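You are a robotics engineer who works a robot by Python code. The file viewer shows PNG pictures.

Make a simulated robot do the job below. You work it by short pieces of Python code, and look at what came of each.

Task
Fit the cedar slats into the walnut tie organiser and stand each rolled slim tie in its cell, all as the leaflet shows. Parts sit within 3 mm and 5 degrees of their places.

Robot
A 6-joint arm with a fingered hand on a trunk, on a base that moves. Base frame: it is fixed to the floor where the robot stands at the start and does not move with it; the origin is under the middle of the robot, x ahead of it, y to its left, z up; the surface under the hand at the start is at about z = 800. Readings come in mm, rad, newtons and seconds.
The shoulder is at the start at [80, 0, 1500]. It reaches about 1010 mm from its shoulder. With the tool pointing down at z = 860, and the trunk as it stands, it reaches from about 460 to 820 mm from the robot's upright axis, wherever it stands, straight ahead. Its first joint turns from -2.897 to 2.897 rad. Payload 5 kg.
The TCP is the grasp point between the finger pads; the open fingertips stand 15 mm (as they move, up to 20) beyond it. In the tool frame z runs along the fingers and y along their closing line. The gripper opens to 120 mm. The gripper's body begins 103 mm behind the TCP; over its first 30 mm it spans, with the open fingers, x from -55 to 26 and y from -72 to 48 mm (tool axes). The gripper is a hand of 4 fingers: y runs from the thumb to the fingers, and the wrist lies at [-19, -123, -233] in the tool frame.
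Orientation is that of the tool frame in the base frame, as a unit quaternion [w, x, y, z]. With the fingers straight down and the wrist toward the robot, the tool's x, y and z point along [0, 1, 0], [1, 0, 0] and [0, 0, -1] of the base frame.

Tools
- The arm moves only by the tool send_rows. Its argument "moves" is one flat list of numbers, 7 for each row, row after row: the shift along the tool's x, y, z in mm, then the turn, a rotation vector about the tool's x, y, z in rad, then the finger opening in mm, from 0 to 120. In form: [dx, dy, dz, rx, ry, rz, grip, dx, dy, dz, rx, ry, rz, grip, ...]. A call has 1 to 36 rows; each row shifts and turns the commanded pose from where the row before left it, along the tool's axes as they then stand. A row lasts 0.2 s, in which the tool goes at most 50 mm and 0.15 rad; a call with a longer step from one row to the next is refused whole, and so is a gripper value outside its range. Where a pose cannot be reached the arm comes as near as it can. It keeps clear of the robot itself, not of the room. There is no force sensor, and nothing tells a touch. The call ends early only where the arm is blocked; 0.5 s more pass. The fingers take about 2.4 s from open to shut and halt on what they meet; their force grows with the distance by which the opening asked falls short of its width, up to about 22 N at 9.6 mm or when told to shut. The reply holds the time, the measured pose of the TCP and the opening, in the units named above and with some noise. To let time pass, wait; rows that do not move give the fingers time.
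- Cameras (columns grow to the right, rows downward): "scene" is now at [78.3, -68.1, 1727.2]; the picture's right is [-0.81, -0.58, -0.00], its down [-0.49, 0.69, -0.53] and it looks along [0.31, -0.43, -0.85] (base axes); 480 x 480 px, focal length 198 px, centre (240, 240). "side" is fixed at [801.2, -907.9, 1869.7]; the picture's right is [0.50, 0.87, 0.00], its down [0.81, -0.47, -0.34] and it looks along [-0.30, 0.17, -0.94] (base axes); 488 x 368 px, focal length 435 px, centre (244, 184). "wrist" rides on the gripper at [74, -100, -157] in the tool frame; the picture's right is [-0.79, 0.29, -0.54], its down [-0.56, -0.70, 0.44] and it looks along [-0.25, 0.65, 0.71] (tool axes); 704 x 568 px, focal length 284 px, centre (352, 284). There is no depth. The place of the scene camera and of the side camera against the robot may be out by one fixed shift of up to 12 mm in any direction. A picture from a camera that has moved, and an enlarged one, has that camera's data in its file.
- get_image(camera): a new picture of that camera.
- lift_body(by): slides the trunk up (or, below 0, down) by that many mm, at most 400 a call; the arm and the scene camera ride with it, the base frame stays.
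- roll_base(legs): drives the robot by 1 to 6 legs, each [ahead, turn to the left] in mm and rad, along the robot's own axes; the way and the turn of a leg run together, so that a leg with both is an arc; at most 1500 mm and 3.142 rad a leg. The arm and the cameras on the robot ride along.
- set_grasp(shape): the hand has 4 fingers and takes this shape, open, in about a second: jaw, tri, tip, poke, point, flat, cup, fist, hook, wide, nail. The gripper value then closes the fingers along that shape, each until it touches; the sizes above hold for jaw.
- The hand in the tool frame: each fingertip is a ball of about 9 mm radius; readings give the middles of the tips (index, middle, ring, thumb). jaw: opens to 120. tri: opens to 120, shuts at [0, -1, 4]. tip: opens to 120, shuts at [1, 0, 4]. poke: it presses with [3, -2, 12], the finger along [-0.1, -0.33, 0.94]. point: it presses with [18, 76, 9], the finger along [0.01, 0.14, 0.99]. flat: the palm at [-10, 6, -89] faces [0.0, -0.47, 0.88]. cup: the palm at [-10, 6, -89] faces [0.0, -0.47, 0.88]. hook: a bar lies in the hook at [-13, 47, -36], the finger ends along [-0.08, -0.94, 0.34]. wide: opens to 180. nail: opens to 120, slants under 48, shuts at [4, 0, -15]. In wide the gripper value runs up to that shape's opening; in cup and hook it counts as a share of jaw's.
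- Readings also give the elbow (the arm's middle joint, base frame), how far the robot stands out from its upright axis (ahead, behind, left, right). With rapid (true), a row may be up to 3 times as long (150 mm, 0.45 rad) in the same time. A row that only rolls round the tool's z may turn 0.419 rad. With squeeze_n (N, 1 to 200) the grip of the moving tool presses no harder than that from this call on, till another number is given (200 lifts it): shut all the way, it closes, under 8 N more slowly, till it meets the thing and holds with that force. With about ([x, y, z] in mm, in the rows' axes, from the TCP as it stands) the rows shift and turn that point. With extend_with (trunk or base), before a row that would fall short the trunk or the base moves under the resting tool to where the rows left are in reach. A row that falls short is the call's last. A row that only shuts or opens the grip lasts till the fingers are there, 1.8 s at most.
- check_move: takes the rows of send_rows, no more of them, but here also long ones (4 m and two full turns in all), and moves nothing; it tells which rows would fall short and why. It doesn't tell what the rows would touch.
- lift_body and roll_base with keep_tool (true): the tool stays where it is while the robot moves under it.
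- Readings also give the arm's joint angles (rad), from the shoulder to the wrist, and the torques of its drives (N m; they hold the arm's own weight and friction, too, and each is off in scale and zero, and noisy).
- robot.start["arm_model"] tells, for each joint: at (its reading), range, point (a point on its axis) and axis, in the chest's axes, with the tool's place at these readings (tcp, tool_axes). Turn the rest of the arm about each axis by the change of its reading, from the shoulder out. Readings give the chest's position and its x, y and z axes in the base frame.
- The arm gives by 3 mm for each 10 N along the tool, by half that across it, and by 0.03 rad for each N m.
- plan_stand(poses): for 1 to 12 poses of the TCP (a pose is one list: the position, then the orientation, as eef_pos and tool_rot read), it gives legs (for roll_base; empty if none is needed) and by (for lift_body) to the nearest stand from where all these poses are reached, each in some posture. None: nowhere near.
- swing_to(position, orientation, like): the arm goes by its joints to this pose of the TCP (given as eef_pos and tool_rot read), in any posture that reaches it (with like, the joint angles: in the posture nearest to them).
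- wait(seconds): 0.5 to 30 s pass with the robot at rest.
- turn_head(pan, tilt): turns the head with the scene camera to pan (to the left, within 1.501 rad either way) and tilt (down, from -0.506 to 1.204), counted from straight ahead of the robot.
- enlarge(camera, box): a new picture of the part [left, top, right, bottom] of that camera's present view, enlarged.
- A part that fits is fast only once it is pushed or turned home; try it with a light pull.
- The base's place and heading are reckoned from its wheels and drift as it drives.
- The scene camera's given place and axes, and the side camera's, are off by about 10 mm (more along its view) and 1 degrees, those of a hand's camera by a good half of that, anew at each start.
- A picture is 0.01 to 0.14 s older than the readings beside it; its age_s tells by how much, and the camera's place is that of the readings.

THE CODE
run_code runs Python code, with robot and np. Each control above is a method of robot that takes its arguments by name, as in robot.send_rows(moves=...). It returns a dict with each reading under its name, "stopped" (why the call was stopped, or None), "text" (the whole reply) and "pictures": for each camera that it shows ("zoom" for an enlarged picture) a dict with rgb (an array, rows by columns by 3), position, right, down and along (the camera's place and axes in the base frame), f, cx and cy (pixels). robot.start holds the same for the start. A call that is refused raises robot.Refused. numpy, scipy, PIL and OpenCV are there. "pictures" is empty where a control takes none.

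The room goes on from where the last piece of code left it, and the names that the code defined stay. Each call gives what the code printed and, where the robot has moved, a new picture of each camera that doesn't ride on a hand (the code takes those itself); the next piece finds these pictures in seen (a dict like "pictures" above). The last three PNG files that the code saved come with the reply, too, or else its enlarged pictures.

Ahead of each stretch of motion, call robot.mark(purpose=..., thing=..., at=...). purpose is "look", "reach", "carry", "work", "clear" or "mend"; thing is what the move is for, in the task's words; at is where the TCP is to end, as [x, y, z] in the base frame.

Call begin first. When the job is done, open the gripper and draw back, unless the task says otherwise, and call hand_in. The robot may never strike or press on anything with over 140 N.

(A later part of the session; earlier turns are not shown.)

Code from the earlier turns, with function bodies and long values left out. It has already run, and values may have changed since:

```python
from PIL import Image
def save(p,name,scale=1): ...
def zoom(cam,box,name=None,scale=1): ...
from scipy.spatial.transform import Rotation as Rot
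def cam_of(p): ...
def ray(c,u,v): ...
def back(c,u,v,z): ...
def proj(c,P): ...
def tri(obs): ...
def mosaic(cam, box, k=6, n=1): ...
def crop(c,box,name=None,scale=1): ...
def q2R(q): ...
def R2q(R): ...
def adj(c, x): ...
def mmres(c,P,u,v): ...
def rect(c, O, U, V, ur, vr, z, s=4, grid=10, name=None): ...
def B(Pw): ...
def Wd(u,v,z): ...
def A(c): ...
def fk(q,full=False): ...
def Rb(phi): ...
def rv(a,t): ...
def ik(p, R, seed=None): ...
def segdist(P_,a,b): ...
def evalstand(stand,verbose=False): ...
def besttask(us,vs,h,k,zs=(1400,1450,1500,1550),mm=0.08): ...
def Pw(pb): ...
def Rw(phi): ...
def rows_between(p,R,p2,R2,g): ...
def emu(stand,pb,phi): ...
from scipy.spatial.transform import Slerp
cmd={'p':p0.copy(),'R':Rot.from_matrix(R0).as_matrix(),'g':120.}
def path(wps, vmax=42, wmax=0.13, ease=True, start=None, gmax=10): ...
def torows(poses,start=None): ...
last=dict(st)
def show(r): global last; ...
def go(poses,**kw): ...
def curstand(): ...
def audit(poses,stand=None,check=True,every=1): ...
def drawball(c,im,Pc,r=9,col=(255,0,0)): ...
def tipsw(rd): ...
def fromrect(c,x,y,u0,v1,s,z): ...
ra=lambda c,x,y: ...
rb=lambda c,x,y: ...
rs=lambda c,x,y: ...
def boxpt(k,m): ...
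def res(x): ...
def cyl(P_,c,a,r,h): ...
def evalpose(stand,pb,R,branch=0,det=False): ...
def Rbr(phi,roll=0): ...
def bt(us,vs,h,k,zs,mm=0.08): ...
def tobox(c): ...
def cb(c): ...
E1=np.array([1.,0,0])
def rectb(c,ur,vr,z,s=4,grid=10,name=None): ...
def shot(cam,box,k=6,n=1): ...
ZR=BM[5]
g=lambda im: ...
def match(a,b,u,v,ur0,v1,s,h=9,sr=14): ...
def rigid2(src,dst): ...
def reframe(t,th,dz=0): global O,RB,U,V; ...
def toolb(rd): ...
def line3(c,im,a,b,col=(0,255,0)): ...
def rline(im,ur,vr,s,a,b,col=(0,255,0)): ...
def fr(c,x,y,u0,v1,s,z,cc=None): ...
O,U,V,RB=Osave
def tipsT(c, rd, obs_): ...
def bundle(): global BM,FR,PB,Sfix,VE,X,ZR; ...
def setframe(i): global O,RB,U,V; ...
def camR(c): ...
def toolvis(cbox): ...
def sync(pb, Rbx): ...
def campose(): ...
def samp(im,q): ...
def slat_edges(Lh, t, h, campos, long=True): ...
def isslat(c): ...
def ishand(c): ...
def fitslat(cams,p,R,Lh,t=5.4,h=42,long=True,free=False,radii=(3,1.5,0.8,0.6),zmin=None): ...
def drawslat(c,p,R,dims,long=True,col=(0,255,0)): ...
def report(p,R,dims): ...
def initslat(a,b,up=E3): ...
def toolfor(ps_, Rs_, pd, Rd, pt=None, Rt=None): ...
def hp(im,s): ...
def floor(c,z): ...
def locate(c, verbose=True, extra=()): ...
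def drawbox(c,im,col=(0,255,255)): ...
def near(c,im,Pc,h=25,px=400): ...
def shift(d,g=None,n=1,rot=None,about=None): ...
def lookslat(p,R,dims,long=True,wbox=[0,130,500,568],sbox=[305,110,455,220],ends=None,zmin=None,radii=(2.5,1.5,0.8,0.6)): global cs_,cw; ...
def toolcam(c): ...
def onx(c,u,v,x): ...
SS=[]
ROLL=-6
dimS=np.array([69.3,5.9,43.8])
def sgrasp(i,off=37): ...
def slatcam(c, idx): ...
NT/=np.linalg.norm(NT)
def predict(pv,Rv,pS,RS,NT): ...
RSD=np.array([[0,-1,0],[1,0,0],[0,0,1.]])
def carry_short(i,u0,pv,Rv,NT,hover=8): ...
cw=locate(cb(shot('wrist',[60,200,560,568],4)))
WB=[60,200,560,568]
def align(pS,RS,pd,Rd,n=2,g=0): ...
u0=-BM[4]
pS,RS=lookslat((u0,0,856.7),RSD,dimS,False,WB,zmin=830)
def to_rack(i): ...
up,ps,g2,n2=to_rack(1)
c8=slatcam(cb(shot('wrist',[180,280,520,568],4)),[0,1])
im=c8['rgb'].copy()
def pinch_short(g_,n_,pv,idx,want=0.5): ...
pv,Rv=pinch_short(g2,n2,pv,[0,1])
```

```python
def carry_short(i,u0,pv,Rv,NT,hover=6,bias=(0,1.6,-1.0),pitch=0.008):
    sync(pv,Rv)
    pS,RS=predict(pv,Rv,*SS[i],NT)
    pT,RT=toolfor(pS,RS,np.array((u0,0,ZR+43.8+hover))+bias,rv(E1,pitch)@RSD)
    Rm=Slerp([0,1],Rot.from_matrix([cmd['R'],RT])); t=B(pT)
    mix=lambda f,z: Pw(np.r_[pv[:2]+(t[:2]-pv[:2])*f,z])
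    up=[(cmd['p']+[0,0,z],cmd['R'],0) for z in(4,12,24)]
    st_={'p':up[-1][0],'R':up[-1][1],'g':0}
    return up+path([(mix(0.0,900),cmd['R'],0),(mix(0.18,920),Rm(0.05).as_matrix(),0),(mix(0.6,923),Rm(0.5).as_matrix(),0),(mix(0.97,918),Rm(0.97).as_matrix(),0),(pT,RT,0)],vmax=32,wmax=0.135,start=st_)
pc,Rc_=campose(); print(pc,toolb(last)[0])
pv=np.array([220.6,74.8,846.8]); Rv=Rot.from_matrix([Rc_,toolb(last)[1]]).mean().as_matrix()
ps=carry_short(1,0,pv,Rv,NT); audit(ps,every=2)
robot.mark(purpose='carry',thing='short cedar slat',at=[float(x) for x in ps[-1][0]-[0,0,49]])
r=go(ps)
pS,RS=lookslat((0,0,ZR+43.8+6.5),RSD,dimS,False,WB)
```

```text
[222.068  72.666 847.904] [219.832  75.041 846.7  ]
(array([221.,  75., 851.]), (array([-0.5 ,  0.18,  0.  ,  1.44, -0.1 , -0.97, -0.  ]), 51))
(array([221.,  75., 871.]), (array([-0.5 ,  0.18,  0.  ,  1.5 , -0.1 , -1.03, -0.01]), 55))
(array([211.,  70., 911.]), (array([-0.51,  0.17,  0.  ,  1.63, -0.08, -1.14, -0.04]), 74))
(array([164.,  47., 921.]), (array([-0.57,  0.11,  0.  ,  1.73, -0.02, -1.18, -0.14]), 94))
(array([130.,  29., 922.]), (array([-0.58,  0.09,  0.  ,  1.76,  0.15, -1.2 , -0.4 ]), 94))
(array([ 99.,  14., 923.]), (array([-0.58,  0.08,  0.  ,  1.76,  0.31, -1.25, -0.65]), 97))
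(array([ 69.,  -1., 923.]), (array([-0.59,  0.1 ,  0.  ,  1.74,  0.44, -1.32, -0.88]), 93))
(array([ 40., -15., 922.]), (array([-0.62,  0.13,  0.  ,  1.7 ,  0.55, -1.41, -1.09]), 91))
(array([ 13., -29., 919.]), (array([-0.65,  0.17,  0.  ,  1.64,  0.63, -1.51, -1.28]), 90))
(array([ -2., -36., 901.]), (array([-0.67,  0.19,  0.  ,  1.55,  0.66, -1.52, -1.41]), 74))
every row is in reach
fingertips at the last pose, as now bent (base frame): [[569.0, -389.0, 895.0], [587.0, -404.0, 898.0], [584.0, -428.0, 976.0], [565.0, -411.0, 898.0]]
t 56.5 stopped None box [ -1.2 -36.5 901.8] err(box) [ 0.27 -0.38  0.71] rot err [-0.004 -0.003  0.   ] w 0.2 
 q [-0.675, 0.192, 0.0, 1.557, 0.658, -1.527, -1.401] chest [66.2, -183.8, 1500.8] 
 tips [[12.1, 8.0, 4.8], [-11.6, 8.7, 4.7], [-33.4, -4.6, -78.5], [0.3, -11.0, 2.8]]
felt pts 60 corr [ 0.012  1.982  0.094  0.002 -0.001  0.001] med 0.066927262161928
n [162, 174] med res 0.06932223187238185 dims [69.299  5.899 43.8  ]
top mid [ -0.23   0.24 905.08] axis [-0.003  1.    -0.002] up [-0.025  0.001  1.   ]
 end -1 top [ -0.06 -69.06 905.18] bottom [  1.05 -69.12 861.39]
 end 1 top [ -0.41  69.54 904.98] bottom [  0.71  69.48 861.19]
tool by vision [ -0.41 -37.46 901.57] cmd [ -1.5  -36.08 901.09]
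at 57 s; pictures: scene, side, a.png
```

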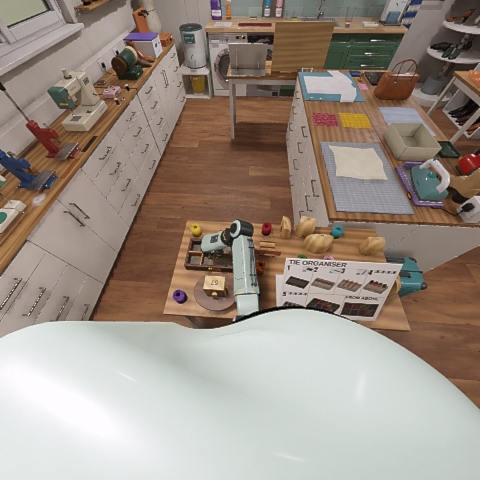

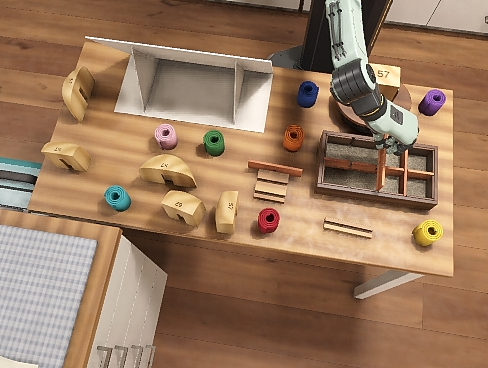

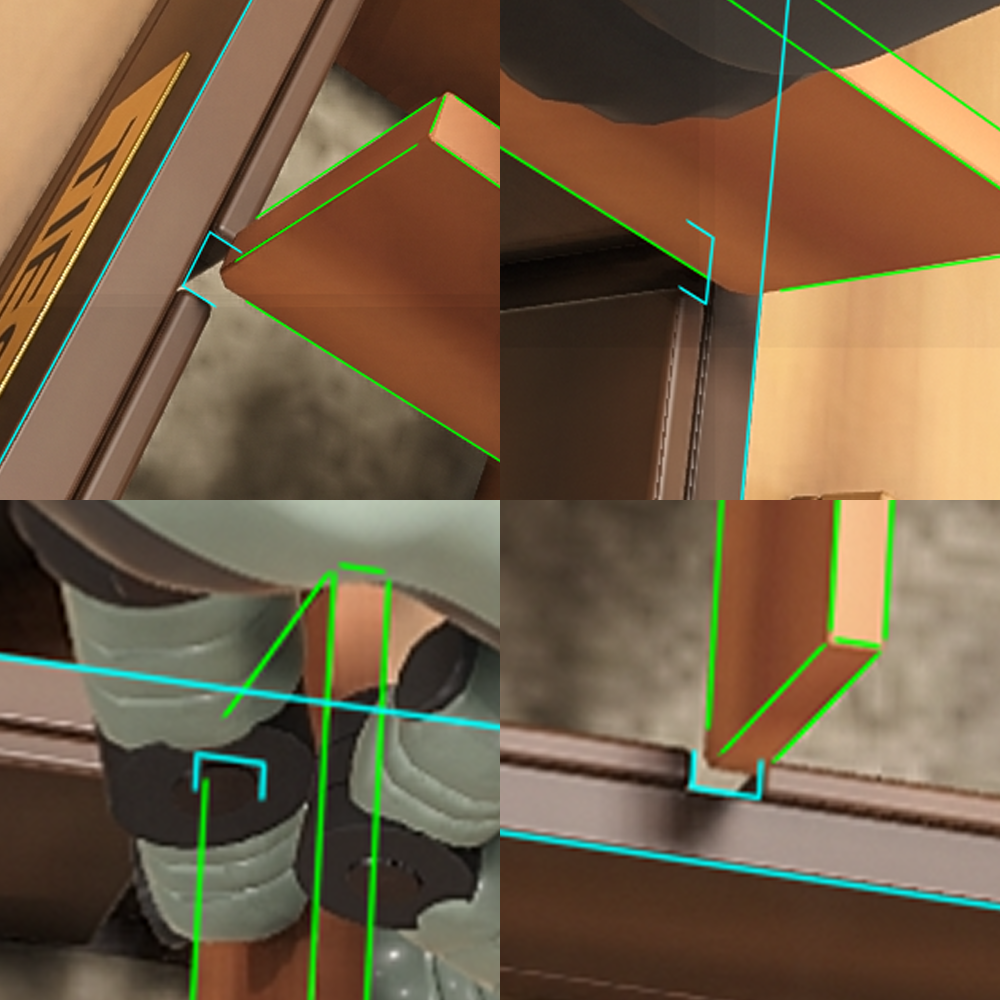

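```python
r=go(align(pS,RS,(-0.1,0.1,ZR+43.8+1.5),RSD))
pS,RS=lookslat((0,0,ZR+43.8+1.5),RSD,dimS,False,WB)
```

```text
t 57.2 stopped None box [ -2.1 -38.2 896.8] err(box) [-0.57 -2.01 -0.68] rot err [-0.007  0.001  0.003] w 0.2 
 q [-0.66, 0.19, 0.0, 1.536, 0.691, -1.515, -1.426] chest [66.0, -183.8, 1500.8] 
 tips [[11.6, 7.6, 3.9], [-11.6, 8.7, 4.7], [-33.4, -4.6, -78.5], [0.3, -11.0, 2.8]]
felt pts 54 corr [ 0.111  0.424  0.554  0.    -0.001  0.001] med 0.05667997477089559
n [159, 169] med res 0.0861299254267342 dims [69.299  5.899 43.8  ]
top mid [ -0.11   0.23 900.35] axis [-0.019  1.    -0.011] up [0.003 0.011 1.   ]
 end -1 top [  1.24 -69.05 901.12] bottom [  1.13 -69.54 857.32]
 end 1 top [ -1.46  69.52 899.57] bottom [ -1.56  69.03 855.78]
tool by vision [  0.2  -37.62 897.4 ] cmd [ -1.56 -36.21 897.48]
at 57 s; pictures: scene, side, a.png
```

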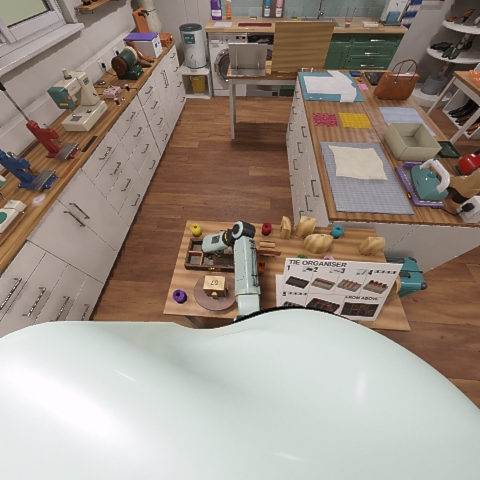

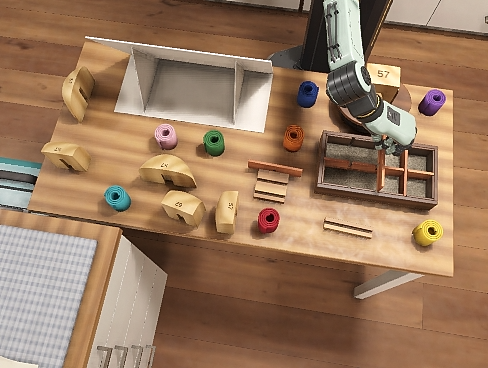

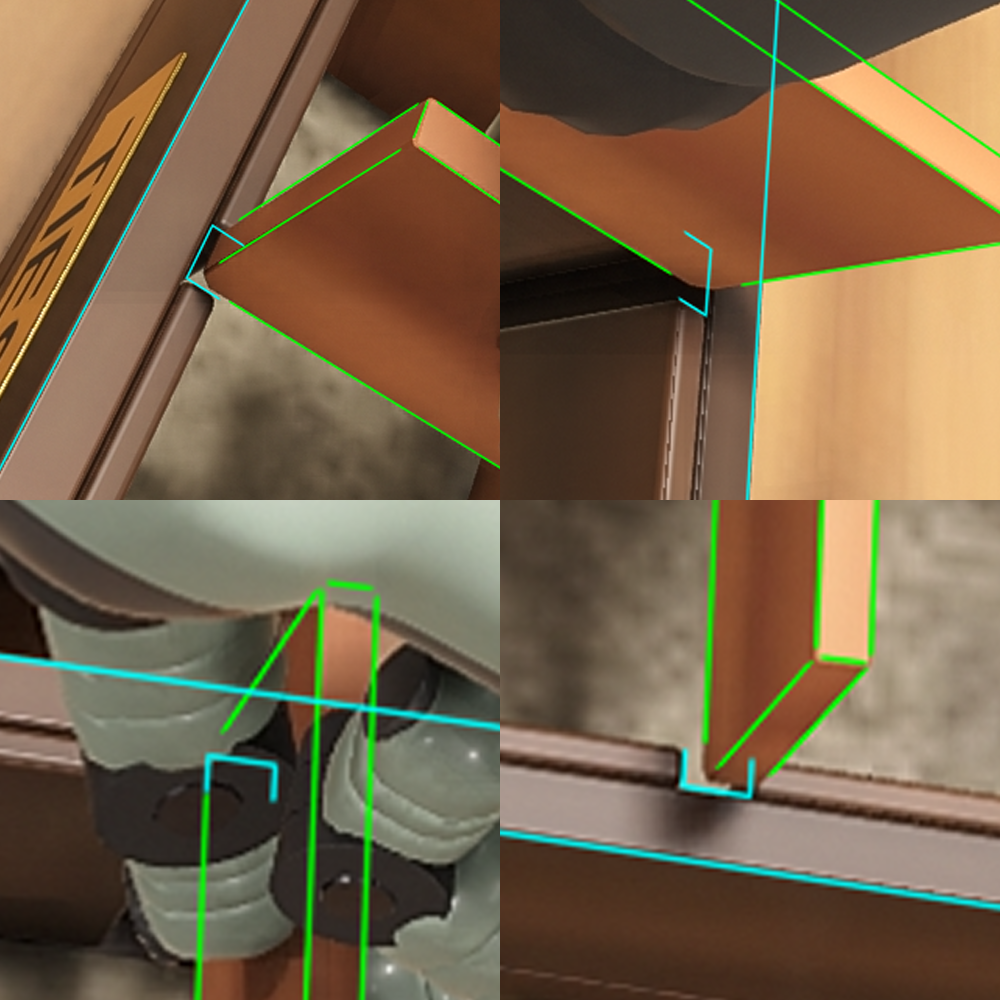

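```python
r=go(shift((0.15,0,0.2),rot=(0.008,0,-0.016),about=pS-[0,0,43]))
pS,RS=lookslat((0,0,ZR+43.8+0.7),RSD,dimS,False,WB)
```

```text
t 57.6 stopped None box [ -2.4 -37.9 896.4] err(box) [-0.39 -1.4  -0.99] rot err [-0.007  0.001  0.003] w 0.2 
 q [-0.661, 0.182, 0.0, 1.546, 0.688, -1.499, -1.415] chest [66.2, -183.8, 1500.8] 
 tips [[11.6, 7.6, 3.9], [-11.6, 8.7, 4.7], [-33.4, -4.6, -78.5], [0.3, -11.0, 2.8]]
felt pts 54 corr [ 0.261  1.193 -0.704  0.002 -0.003 -0.001] med 0.059295802004991384
n [150, 172] med res 0.09120732967236597 dims [69.301  5.9   43.8  ]
top mid [ -0.48   0.91 899.55] axis [-0.006  1.    -0.002] up [0.001 0.002 1.   ]
 end -1 top [ -0.1  -68.39 899.67] bottom [ -0.14 -68.46 855.87]
 end 1 top [ -0.87  70.21 899.44] bottom [ -0.91  70.14 855.64]
tool by vision [ -0.21 -37.28 896.99] cmd [ -2.   -36.51 897.39]
at 58 s; pictures: scene, side, a.png
```

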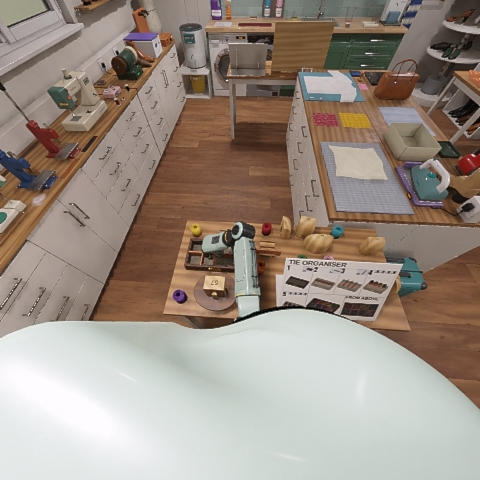

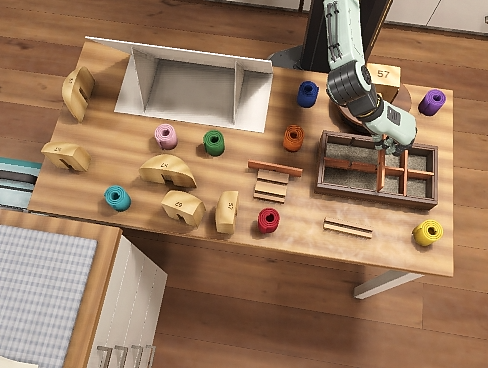

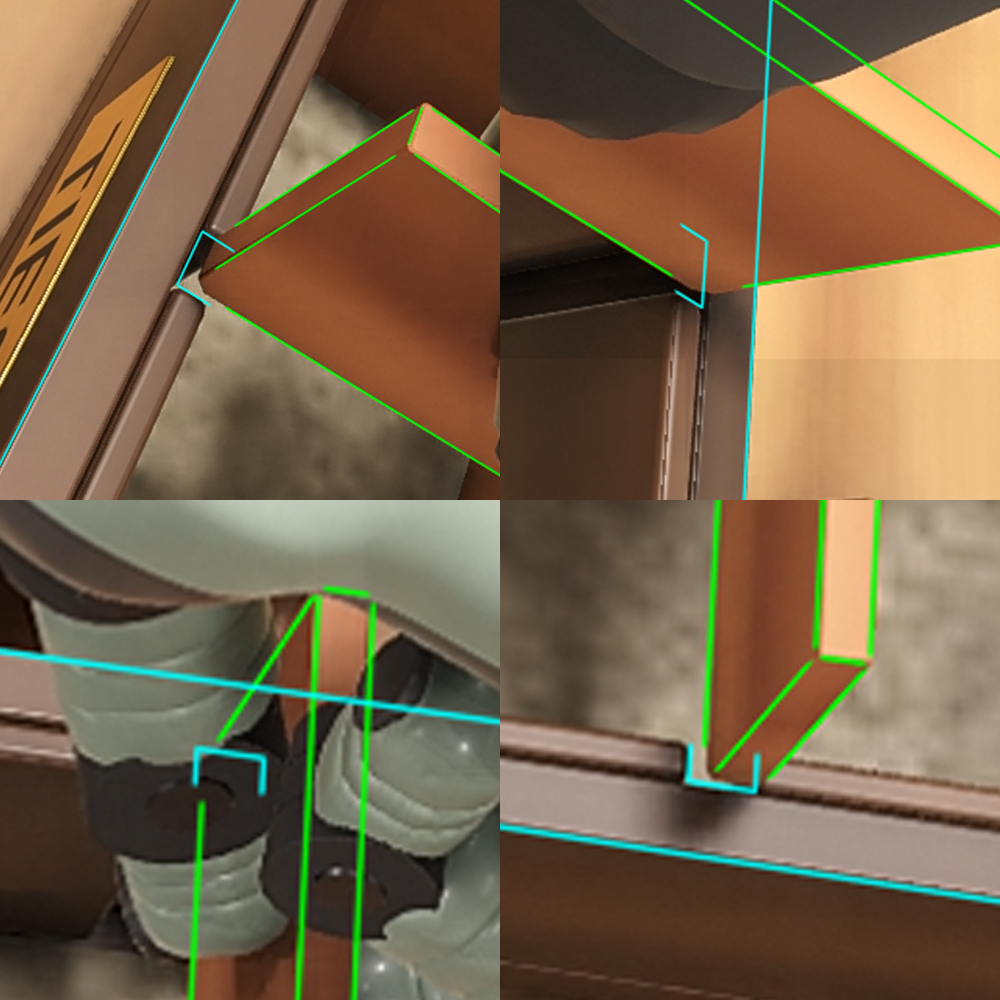

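```python
r=go(shift((0.5,-0.6,-0.5),rot=(0,0,-0.005),about=pS)+shift((0.5,-0.6,-5),rot=(0,0,-0.005),about=pS))
pS,RS=lookslat((0,0,pS[2]-5),RSD,dimS,False,WB,zmin=857)
```

```text
t 58.4 stopped None box [ -2.7 -37.9 893.2] err(box) [-1.06 -0.84  0.81] rot err [-0.006  0.004 -0.005] w 0.2 
 q [-0.663, 0.175, 0.0, 1.545, 0.686, -1.485, -1.412] chest [66.1, -183.8, 1500.9] 
 tips [[11.6, 7.6, 3.9], [-11.6, 8.7, 4.7], [-33.4, -4.6, -78.5], [-1.0, -10.3, 3.6]]
felt pts 50 corr [ 0.761  1.104  0.367  0.002 -0.001 -0.001] med 0.05623705931497888
n [103, 121] med res 0.0935396297483934 dims [69.299  5.899 43.8  ]
top mid [ -0.18   0.29 896.24] axis [-0.005  1.    -0.033] up [-0.004  0.033  1.   ]
 end -1 top [  0.19 -68.97 898.5 ] bottom [  0.38 -70.4  854.72]
 end 1 top [ -0.55  69.55 893.98] bottom [ -0.35  68.13 850.21]
tool by vision [ -0.5  -37.87 894.  ] cmd [ -1.69 -37.1  892.39]
at 58 s; pictures: scene, side, a.png
```

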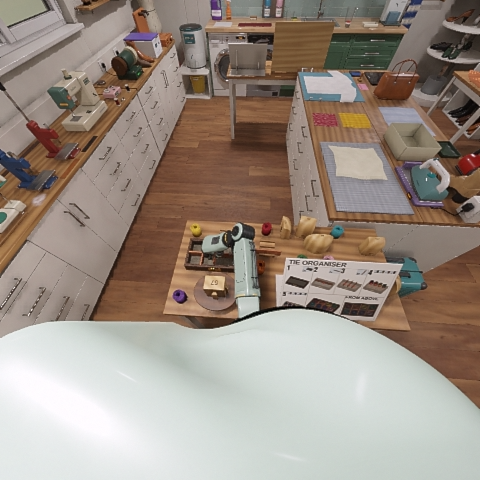

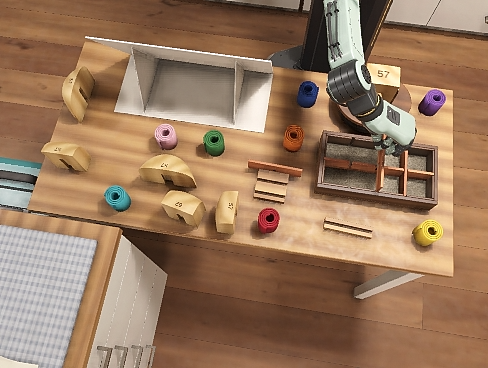

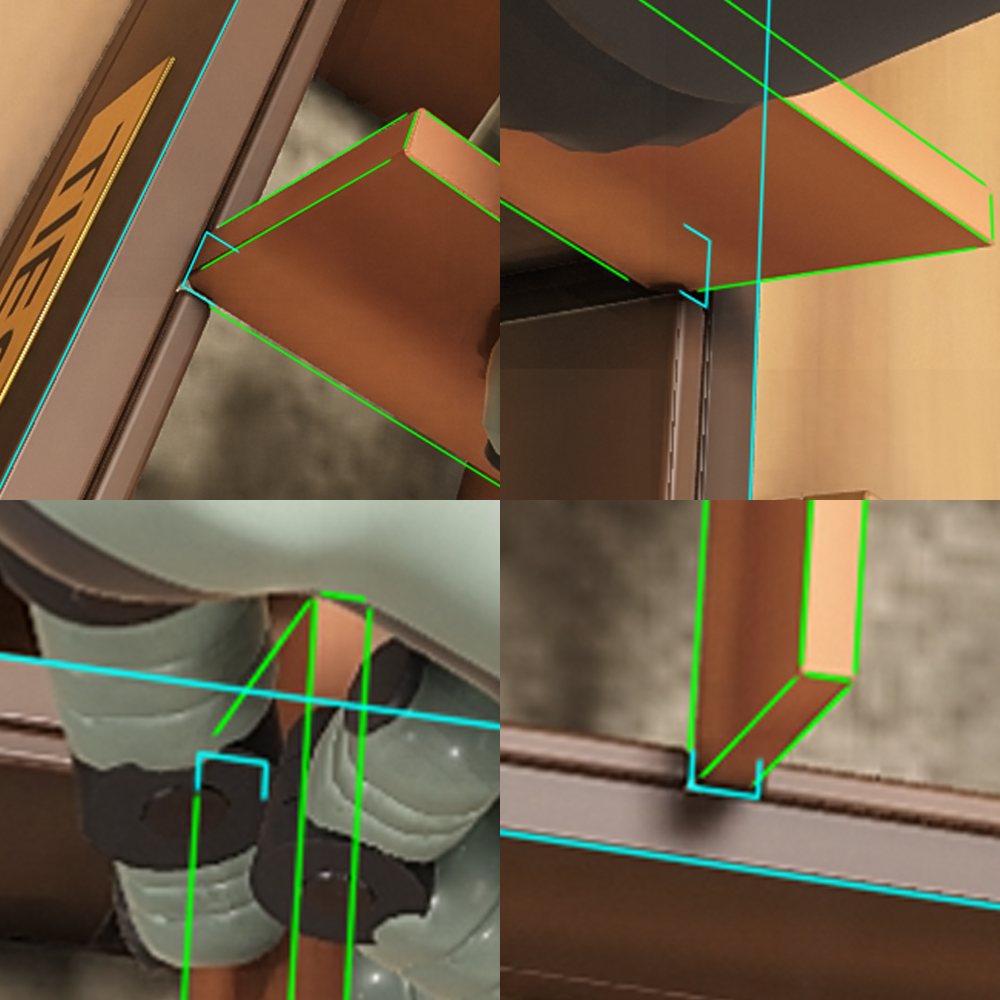

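```python
q=proj(cw,np.array([0,-68,ZR])); qx,qy=q[0]/4+WB[0],q[1]/4+WB[1]; print(qx,qy)
z=shot('wrist',[int(qx)-25,int(qy)-30,int(qx)+35,int(qy)+25],6,n=3); save(z,'a.png',3)
cz=cb(shot('scene',[195,250,235,280],6,n=3)); save(cz,'b.png',4)
print(last['joint torques'])
```

```text
286.8992302929973 335.07289562467406
[-0.56, 13.6, 0.58, 8.6, 0.82, 0.05, 0.22]
at 58 s; pictures: a.png, b.png
```

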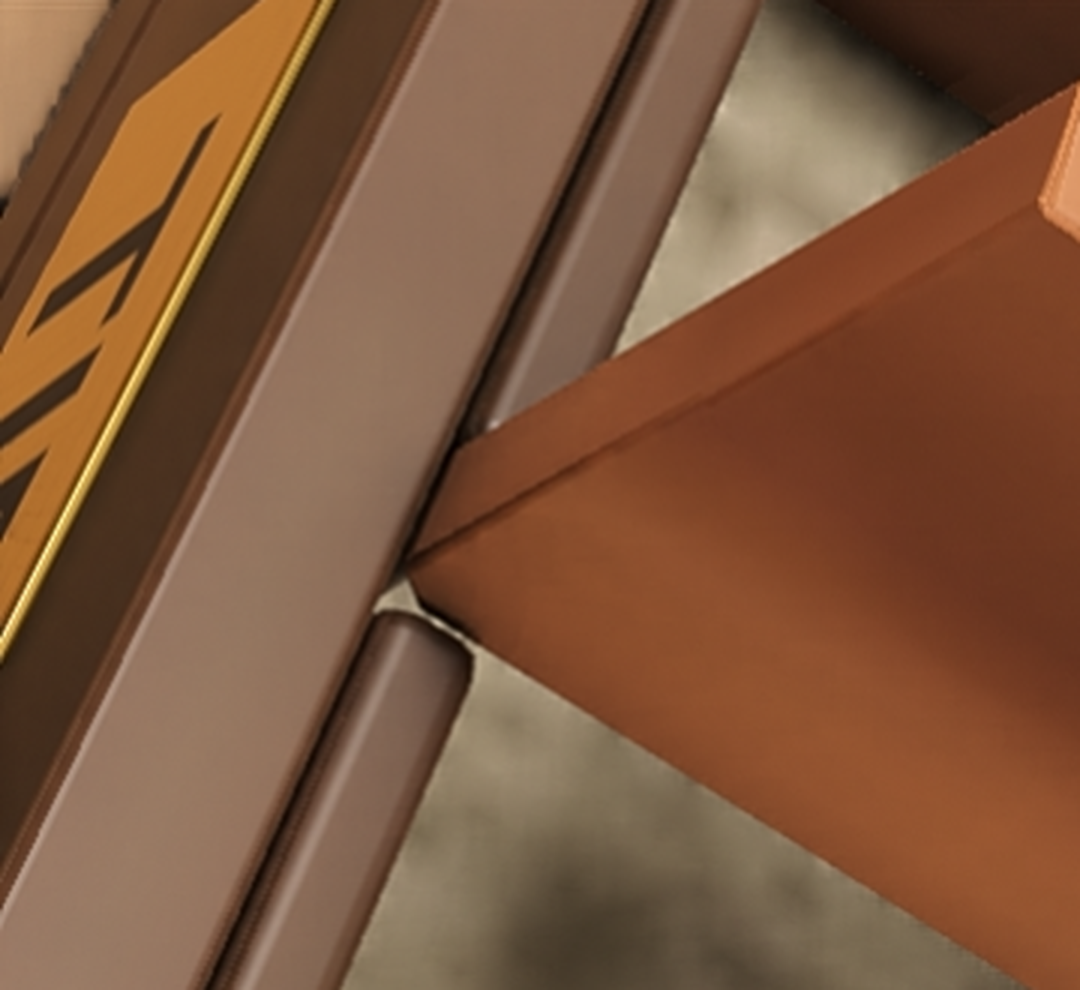

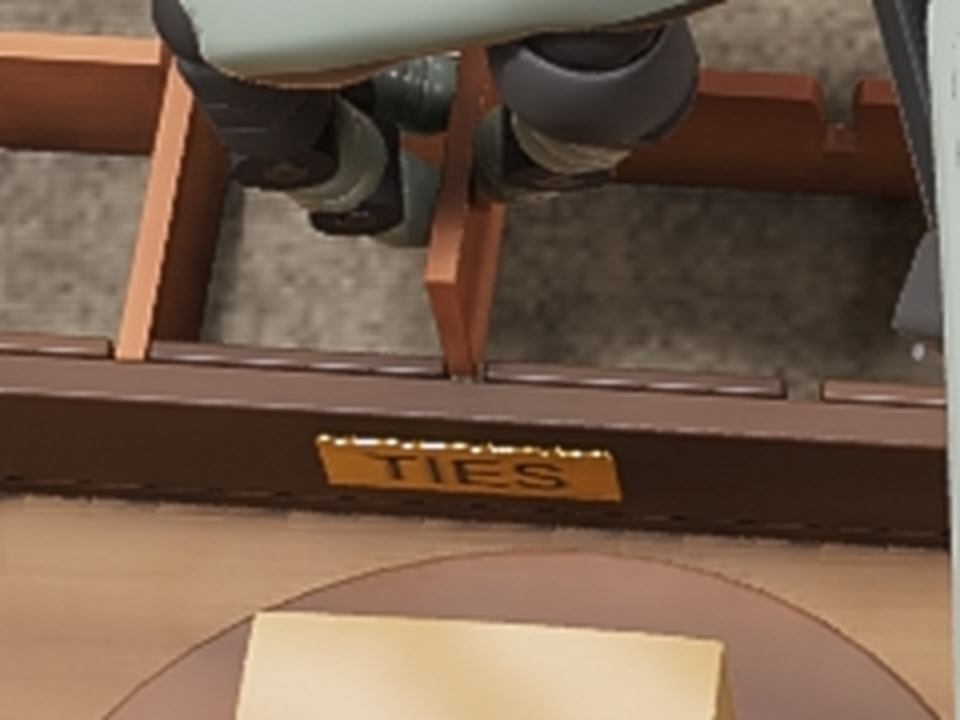

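```python
robot.mark(purpose='mend',thing='short cedar slat',at=[float(x) for x in cmd['p']-[0,0,40]])
r=go(shift((-0.45,0.6,2.0),rot=(0.006,0,-0.003),about=pS))
pS,RS=lookslat(pS+[-0.3,0.4,0.8],rv(E1,0.012)@RS,dimS,False,WB,zmin=853)
```

```text
t 59.0 stopped None box [ -2.1 -36.7 895.5] err(box) [ 0.14 -0.19  1.34] rot err [-0.007  0.003  0.002] w 0.2 
 q [-0.663, 0.171, 0.0, 1.552, 0.684, -1.482, -1.414] chest [66.1, -183.6, 1500.7] 
 tips [[11.6, 7.6, 3.9], [-11.6, 8.7, 4.7], [-33.4, -4.6, -78.5], [-0.3, -11.4, 2.9]]
felt pts 51 corr [-0.622  1.067  1.088  0.001 -0.002  0.001] med 0.06491791954458458
n [148, 168] med res 0.0696186582424729 dims [69.299  5.899 43.8  ]
top mid [ -0.26  -0.26 898.14] axis [-0.005  1.    -0.001] up [0.003 0.001 1.   ]
 end -1 top [  0.07 -69.56 898.23] bottom [ -0.07 -69.62 854.43]
 end 1 top [ -0.59  69.04 898.05] bottom [ -0.73  68.98 854.25]
tool by vision [ -0.66 -38.21 894.79] cmd [ -2.25 -36.47 894.16]
at 59 s; pictures: scene, side, a.png
```

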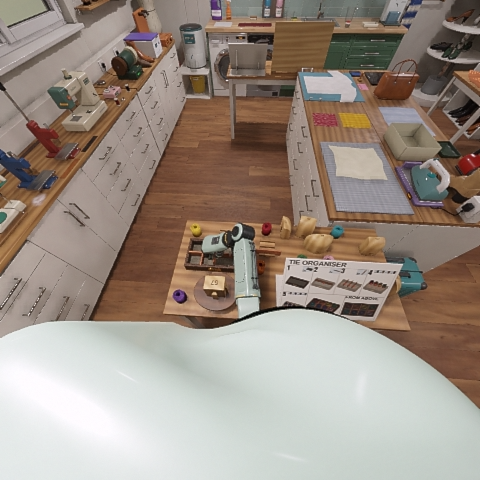

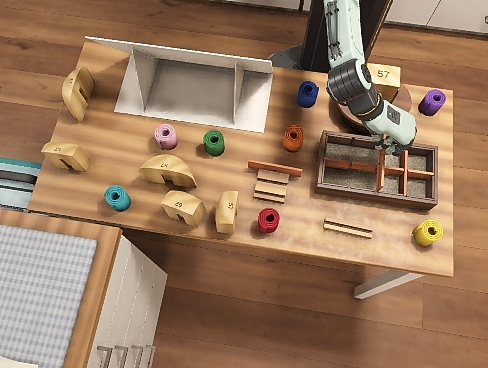

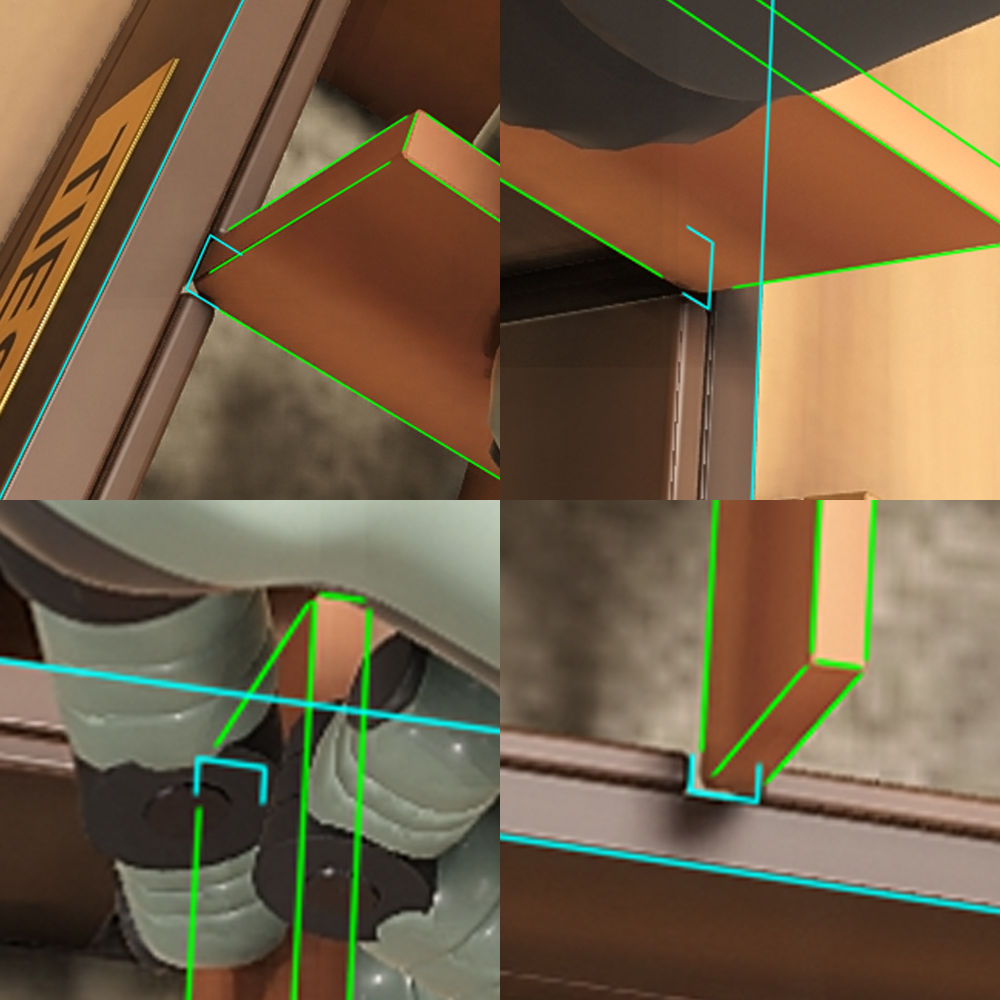

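```python
robot.mark(purpose='carry',thing='short cedar slat',at=[float(x) for x in cmd['p']-[0,0,42]])
r=go(shift((0,0.3,-1.5))+shift((0,0.4,-4)))
pS,RS=lookslat(pS+[0,0.3,-3.5],RS,dimS,False,WB,zmin=855,radii=(3,2,1,0.6))
```

```text
t 59.7 stopped None box [ -3.  -36.8 891.6] err(box) [-0.8  -0.7   1.44] rot err [-0.003  0.003 -0.001] w 0.2 
 q [-0.663, 0.173, 0.0, 1.539, 0.686, -1.473, -1.421] chest [66.1, -183.6, 1500.8] 
 tips [[11.6, 7.6, 3.9], [-11.6, 8.7, 4.7], [-33.4, -4.6, -78.5], [-0.3, -11.4, 2.9]]
felt pts 52 corr [ 1.162  1.833  0.117  0.    -0.003 -0.   ] med 0.07048328262941106
n [105, 121] med res 0.08831215360698257 dims [69.299  5.899 43.8  ]
top mid [ -0.63   0.66 893.91] axis [-0.001  1.    -0.004] up [-0.006  0.004  1.   ]
 end -1 top [ -0.55 -68.64 894.18] bottom [ -0.3  -68.82 850.39]
 end 1 top [ -0.71  69.95 893.63] bottom [ -0.46  69.78 849.83]
tool by vision [ -0.86 -37.31 891.11] cmd [ -2.25 -36.07 890.16]
at 60 s; pictures: scene, side, a.png
```

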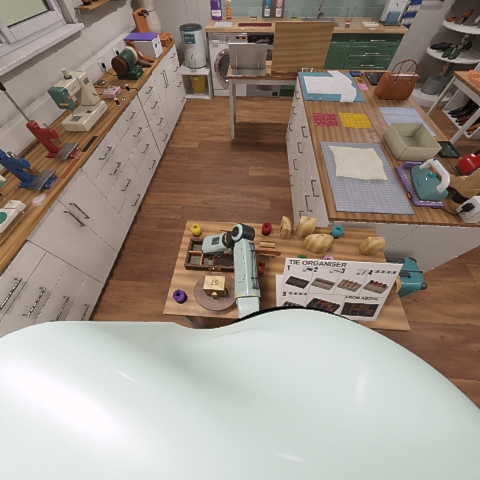

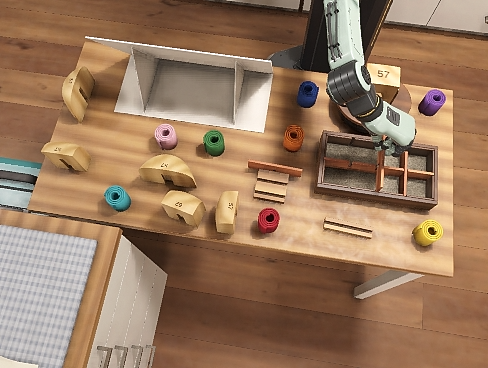

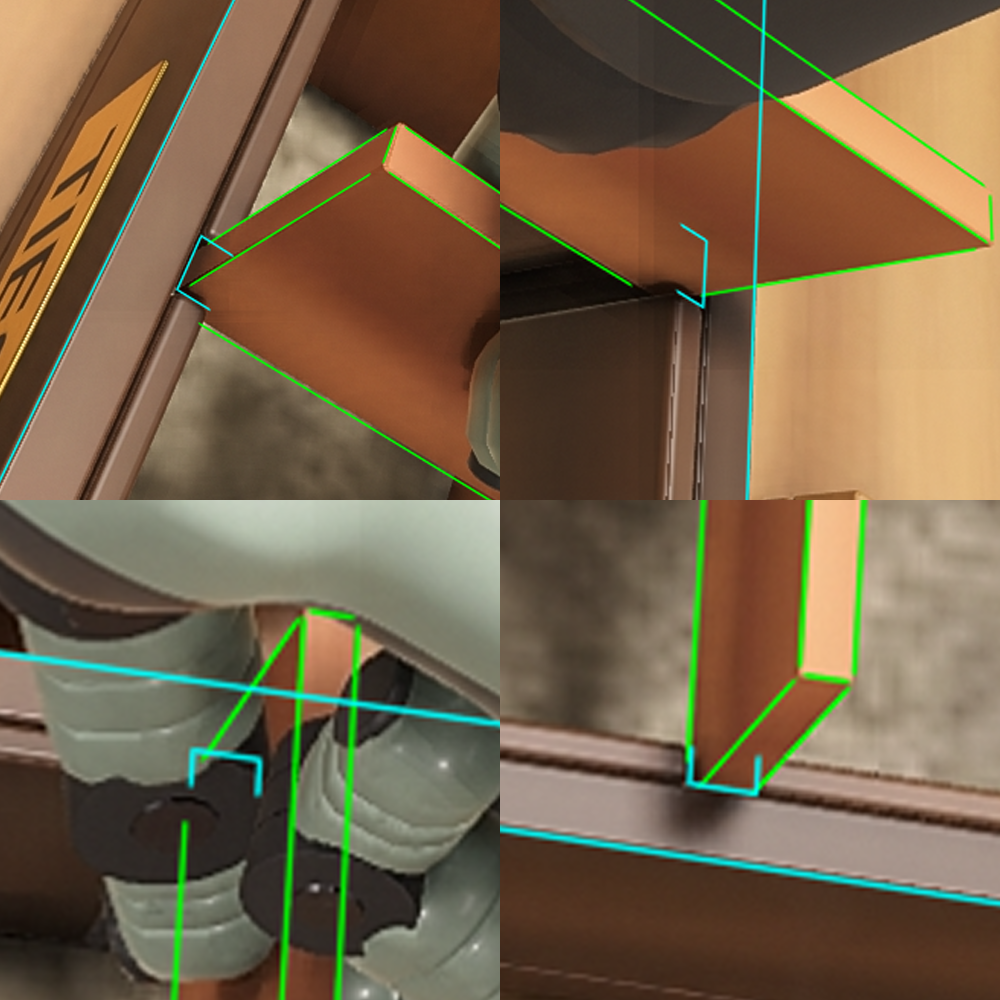

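```python
ps=[shift((0.4*min(1,z/10),-0.3*min(1,z/10),-z))[0] for z in(4,10,15,20,26,32,35.5,pS[2]-856.5+0.8)]
r=go(ps)
pS,RS=lookslat((0,0,856.7),RSD,dimS,False,WB,zmin=850); save(cw,'b.png',0.6)
```

```text
t 61.6 stopped None box [ -1.6 -37.4 853.6] err(box) [ 0.22 -1.05  1.64] rot err [-0.003  0.004  0.002] w 0.2 
 q [-0.661, 0.175, 0.0, 1.426, 0.698, -1.388, -1.494] chest [65.8, -183.5, 1500.9] 
 tips [[11.6, 7.6, 3.9], [-9.9, 8.2, 4.9], [-33.4, -4.6, -78.5], [-0.2, -11.2, 3.7]]
felt pts 31 corr [ 0.415 -0.059  0.711  0.001 -0.006  0.003] med 0.08860921365813304
n [61, 82] med res 0.07825043937678637 dims [69.3  5.9 43.8]
top mid [  0.19  -0.25 856.24] axis [-0.     1.    -0.006] up [-0.035  0.006  0.999]
 end -1 top [  0.22 -69.55 856.67] bottom [  1.77 -69.82 812.9 ]
 end 1 top [  0.17  69.05 855.81] bottom [  1.72  68.78 812.04]
tool by vision [ -0.47 -37.54 853.19] cmd [ -1.85 -36.37 851.96]
at 62 s; pictures: scene, side, a.png, b.png
```

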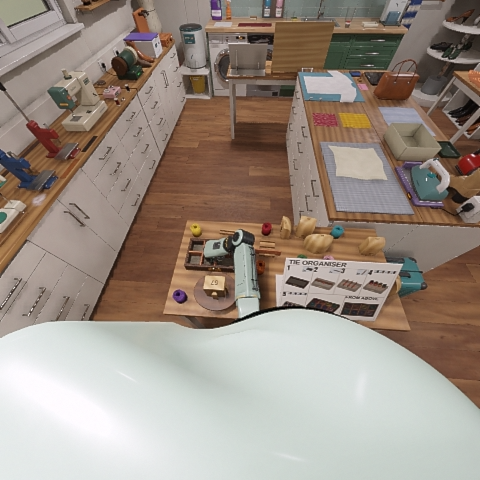

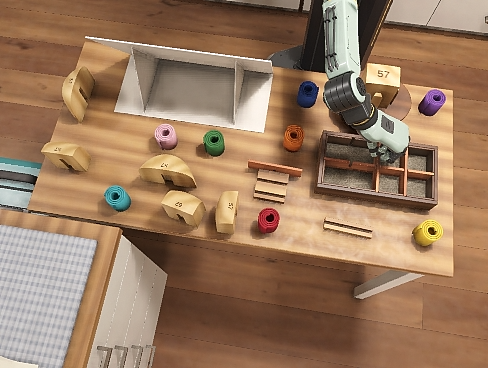

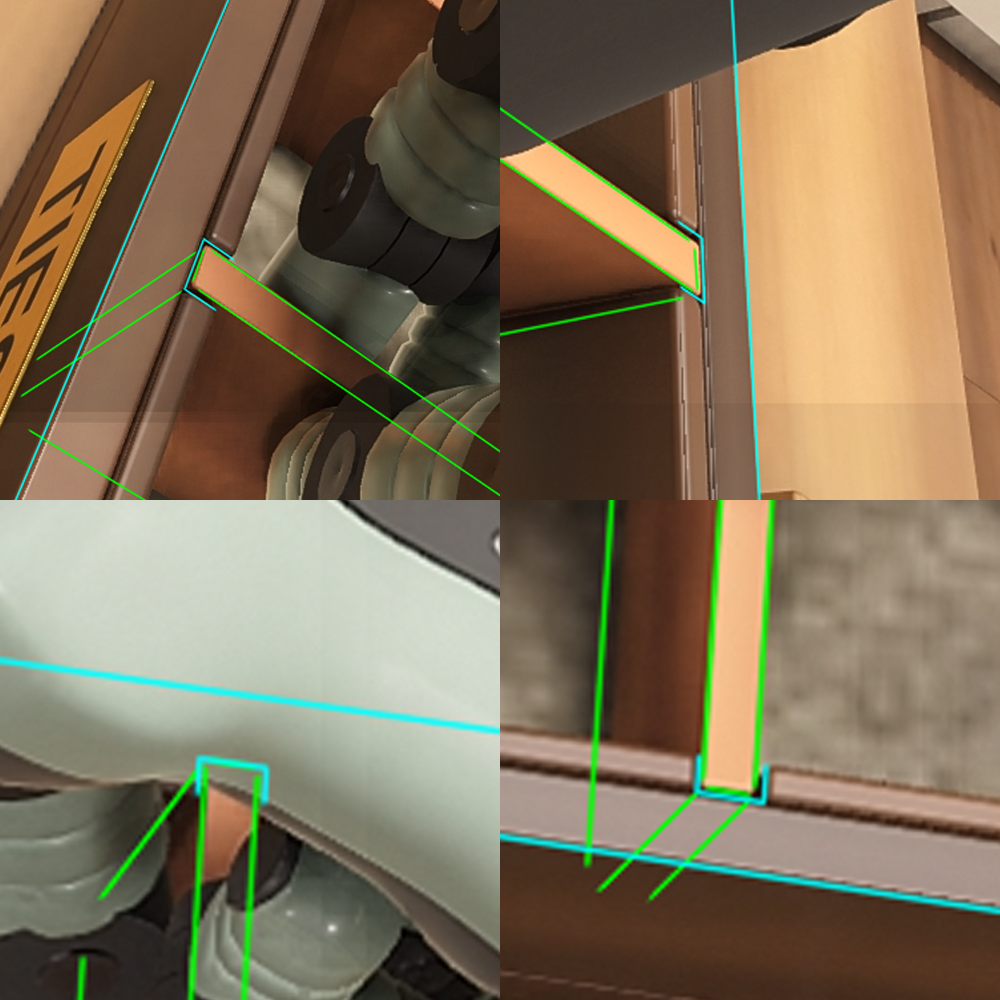

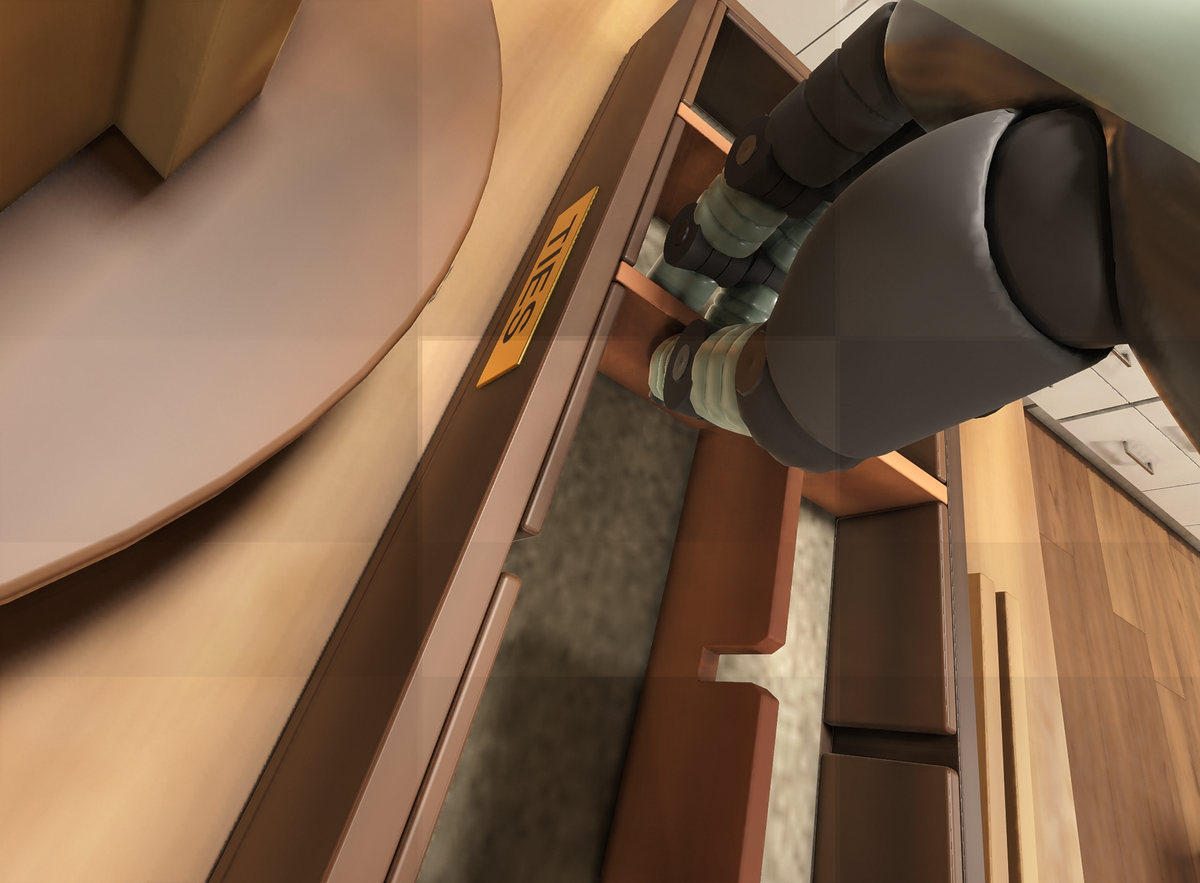

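```python
up,ps,g1,n1=to_rack(0)
up=[(p,R,15) for p,R,_ in up]; ps=[(p,R,15) for p,R,_ in ps]; audit(up+ps,every=2)
robot.mark(purpose='clear',thing='short cedar slat',at=[float(x) for x in up[-1][0]])
r=go(up)
robot.mark(purpose='reach',thing='short cedar slat',at=[float(x) for x in Pw(g1)])
r=go(ps)
c8=slatcam(cb(shot('wrist',[180,280,520,568],4)),[0]); pv=toolvis(c8)[0]; print(pv,'off',(pv-g1),(pv-g1)@n1)
im=c8['rgb'].copy()
for p_,R_ in SS[:1]:
    for a,b in slat_edges(*dimS,R_.T@(c8['position']-p_),False): line3(c8,im,p_+R_@a,p_+R_@b)
Image.fromarray(drawbox(c8,im)).resize((1088,921)).save('a.png')
```

```text
(array([ -2., -36., 852.]), (array([-0.66,  0.17,  0.  ,  1.42,  0.69, -1.38, -1.5 ]), 32))
(array([ -2., -36., 872.]), (array([-0.66,  0.17,  0.  ,  1.48,  0.69, -1.43, -1.46]), 45))
(array([ 21., -29., 892.]), (array([-0.63,  0.13,  0.  ,  1.6 ,  0.64, -1.39, -1.28]), 60))
(array([ 50., -18., 895.]), (array([-0.6 ,  0.08,  0.  ,  1.68,  0.54, -1.3 , -1.06]), 62))
(array([ 81.,  -8., 897.]), (array([-0.59,  0.04,  0.  ,  1.73,  0.41, -1.21, -0.82]), 64))
(array([114.,   3., 897.]), (array([-0.57,  0.03,  0.  ,  1.75,  0.26, -1.15, -0.56]), 69))
(array([154.,  17., 895.]), (array([-0.56,  0.04,  0.  ,  1.74,  0.09, -1.11, -0.3 ]), 73))
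(array([195.,  31., 888.]), (array([-0.54,  0.07,  0.  ,  1.69, -0.09, -1.1 , -0.03]), 63))
(array([219.,  39., 863.]), (array([-0.5 ,  0.09,  0.  ,  1.59, -0.1 , -1.03, -0.  ]), 42))
every row is in reach
fingertips at the last pose, as now bent (base frame): [[505.0, -618.0, 857.0], [492.0, -636.0, 859.0], [472.0, -638.0, 944.0], [484.0, -615.0, 859.0]]
t 63.5 stopped None box [ -1.5 -38.2 872.2] err(box) [ 0.35 -1.85  0.24] rot err [-0.001  0.003 -0.002] w 17.0 
 q [-0.661, 0.168, 0.0, 1.489, 0.689, -1.429, -1.457] chest [66.0, -183.6, 1500.8] 
 tips [[11.0, 17.4, 4.1], [-11.1, 17.1, 3.8], [-32.9, -8.3, -65.7], [0.2, -17.6, 3.4]]
t 66.8 stopped None box [219.7  39.7 864.1] err(box) [0.55 0.29 1.  ] rot err [-0.003 -0.001 -0.001] w 17.0 
 q [-0.503, 0.094, 0.0, 1.587, -0.108, -1.038, 0.0] chest [65.9, -183.4, 1500.8] 
 tips [[11.0, 17.4, 4.1], [-11.1, 17.1, 3.8], [-32.9, -8.3, -65.7], [0.2, -17.6, 3.4]]
edge pts 58 corr [ 1.208 -0.151  5.173 -0.001  0.     0.014] med 0.06599836838712259
[223.295  41.998 860.765] off [ 4.198  2.879 13.665] 3.1213150895397095
at 67 s; pictures: scene, side, a.png
```

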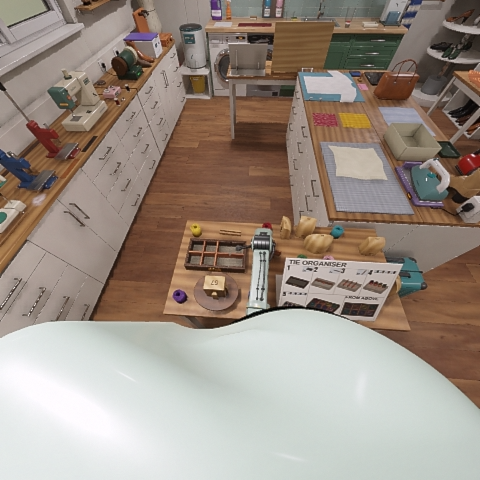

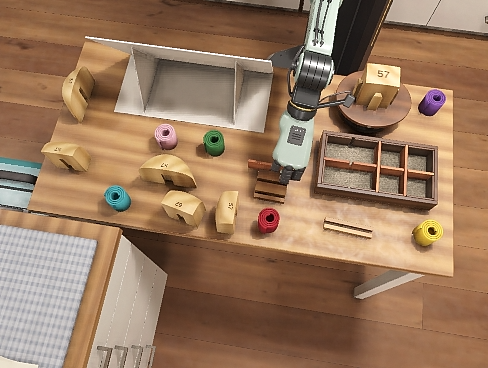

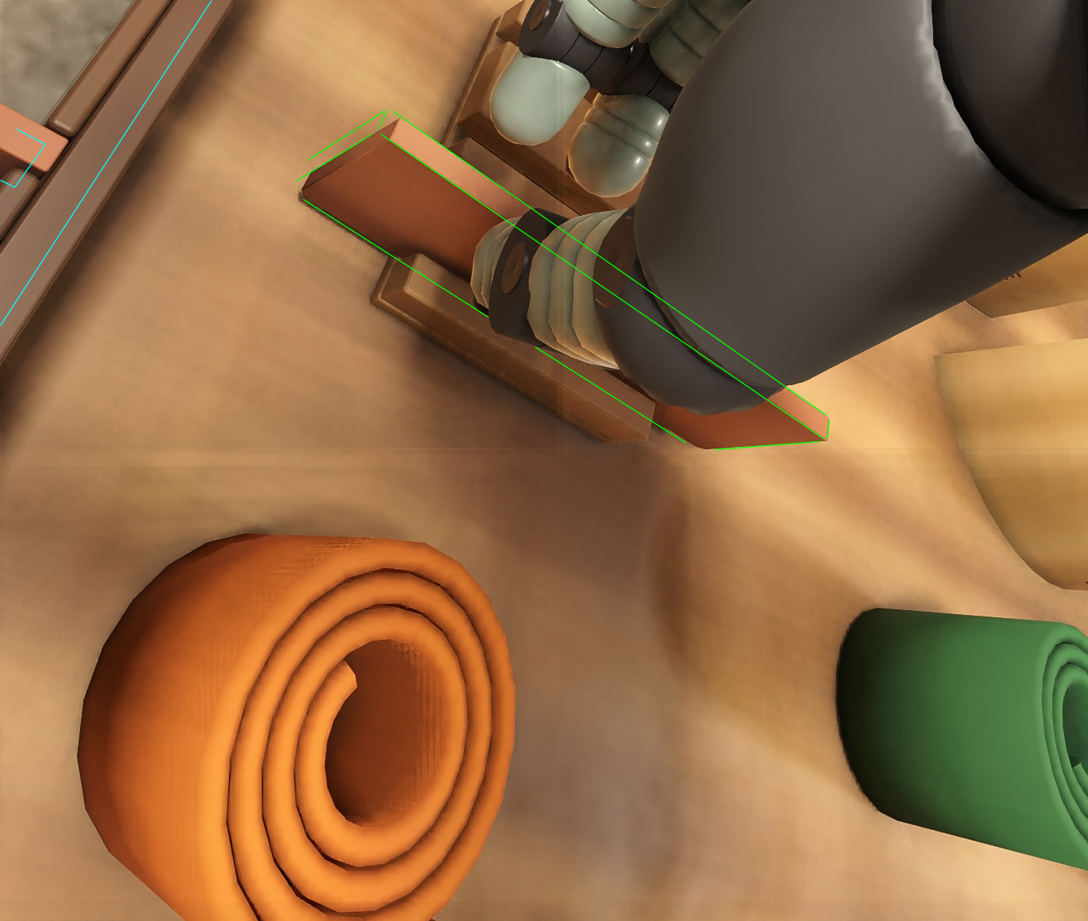

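```python
c8=locate(cb(shot('wrist',[0,200,520,568],4))); pv=toolvis(c8)[0]; print(pv,'off',(pv-g1),(pv-g1)@n1)
im=c8['rgb'].copy()
for p_,R_ in SS[:1]:
    for a,b in slat_edges(*dimS,R_.T@(c8['position']-p_),False): line3(c8,im,p_+R_@a,p_+R_@b)
Image.fromarray(drawbox(c8,im)).resize((1456,1030)).save('a.png')
```

```text
felt pts 36 corr [-0.673 -1.021  0.434  0.001 -0.002 -0.002] med 0.05090614993558136
[219.684  39.56  863.424] off [ 0.587  0.441 16.324] 0.47518705613105844
at 67 s; pictures: a.png
```

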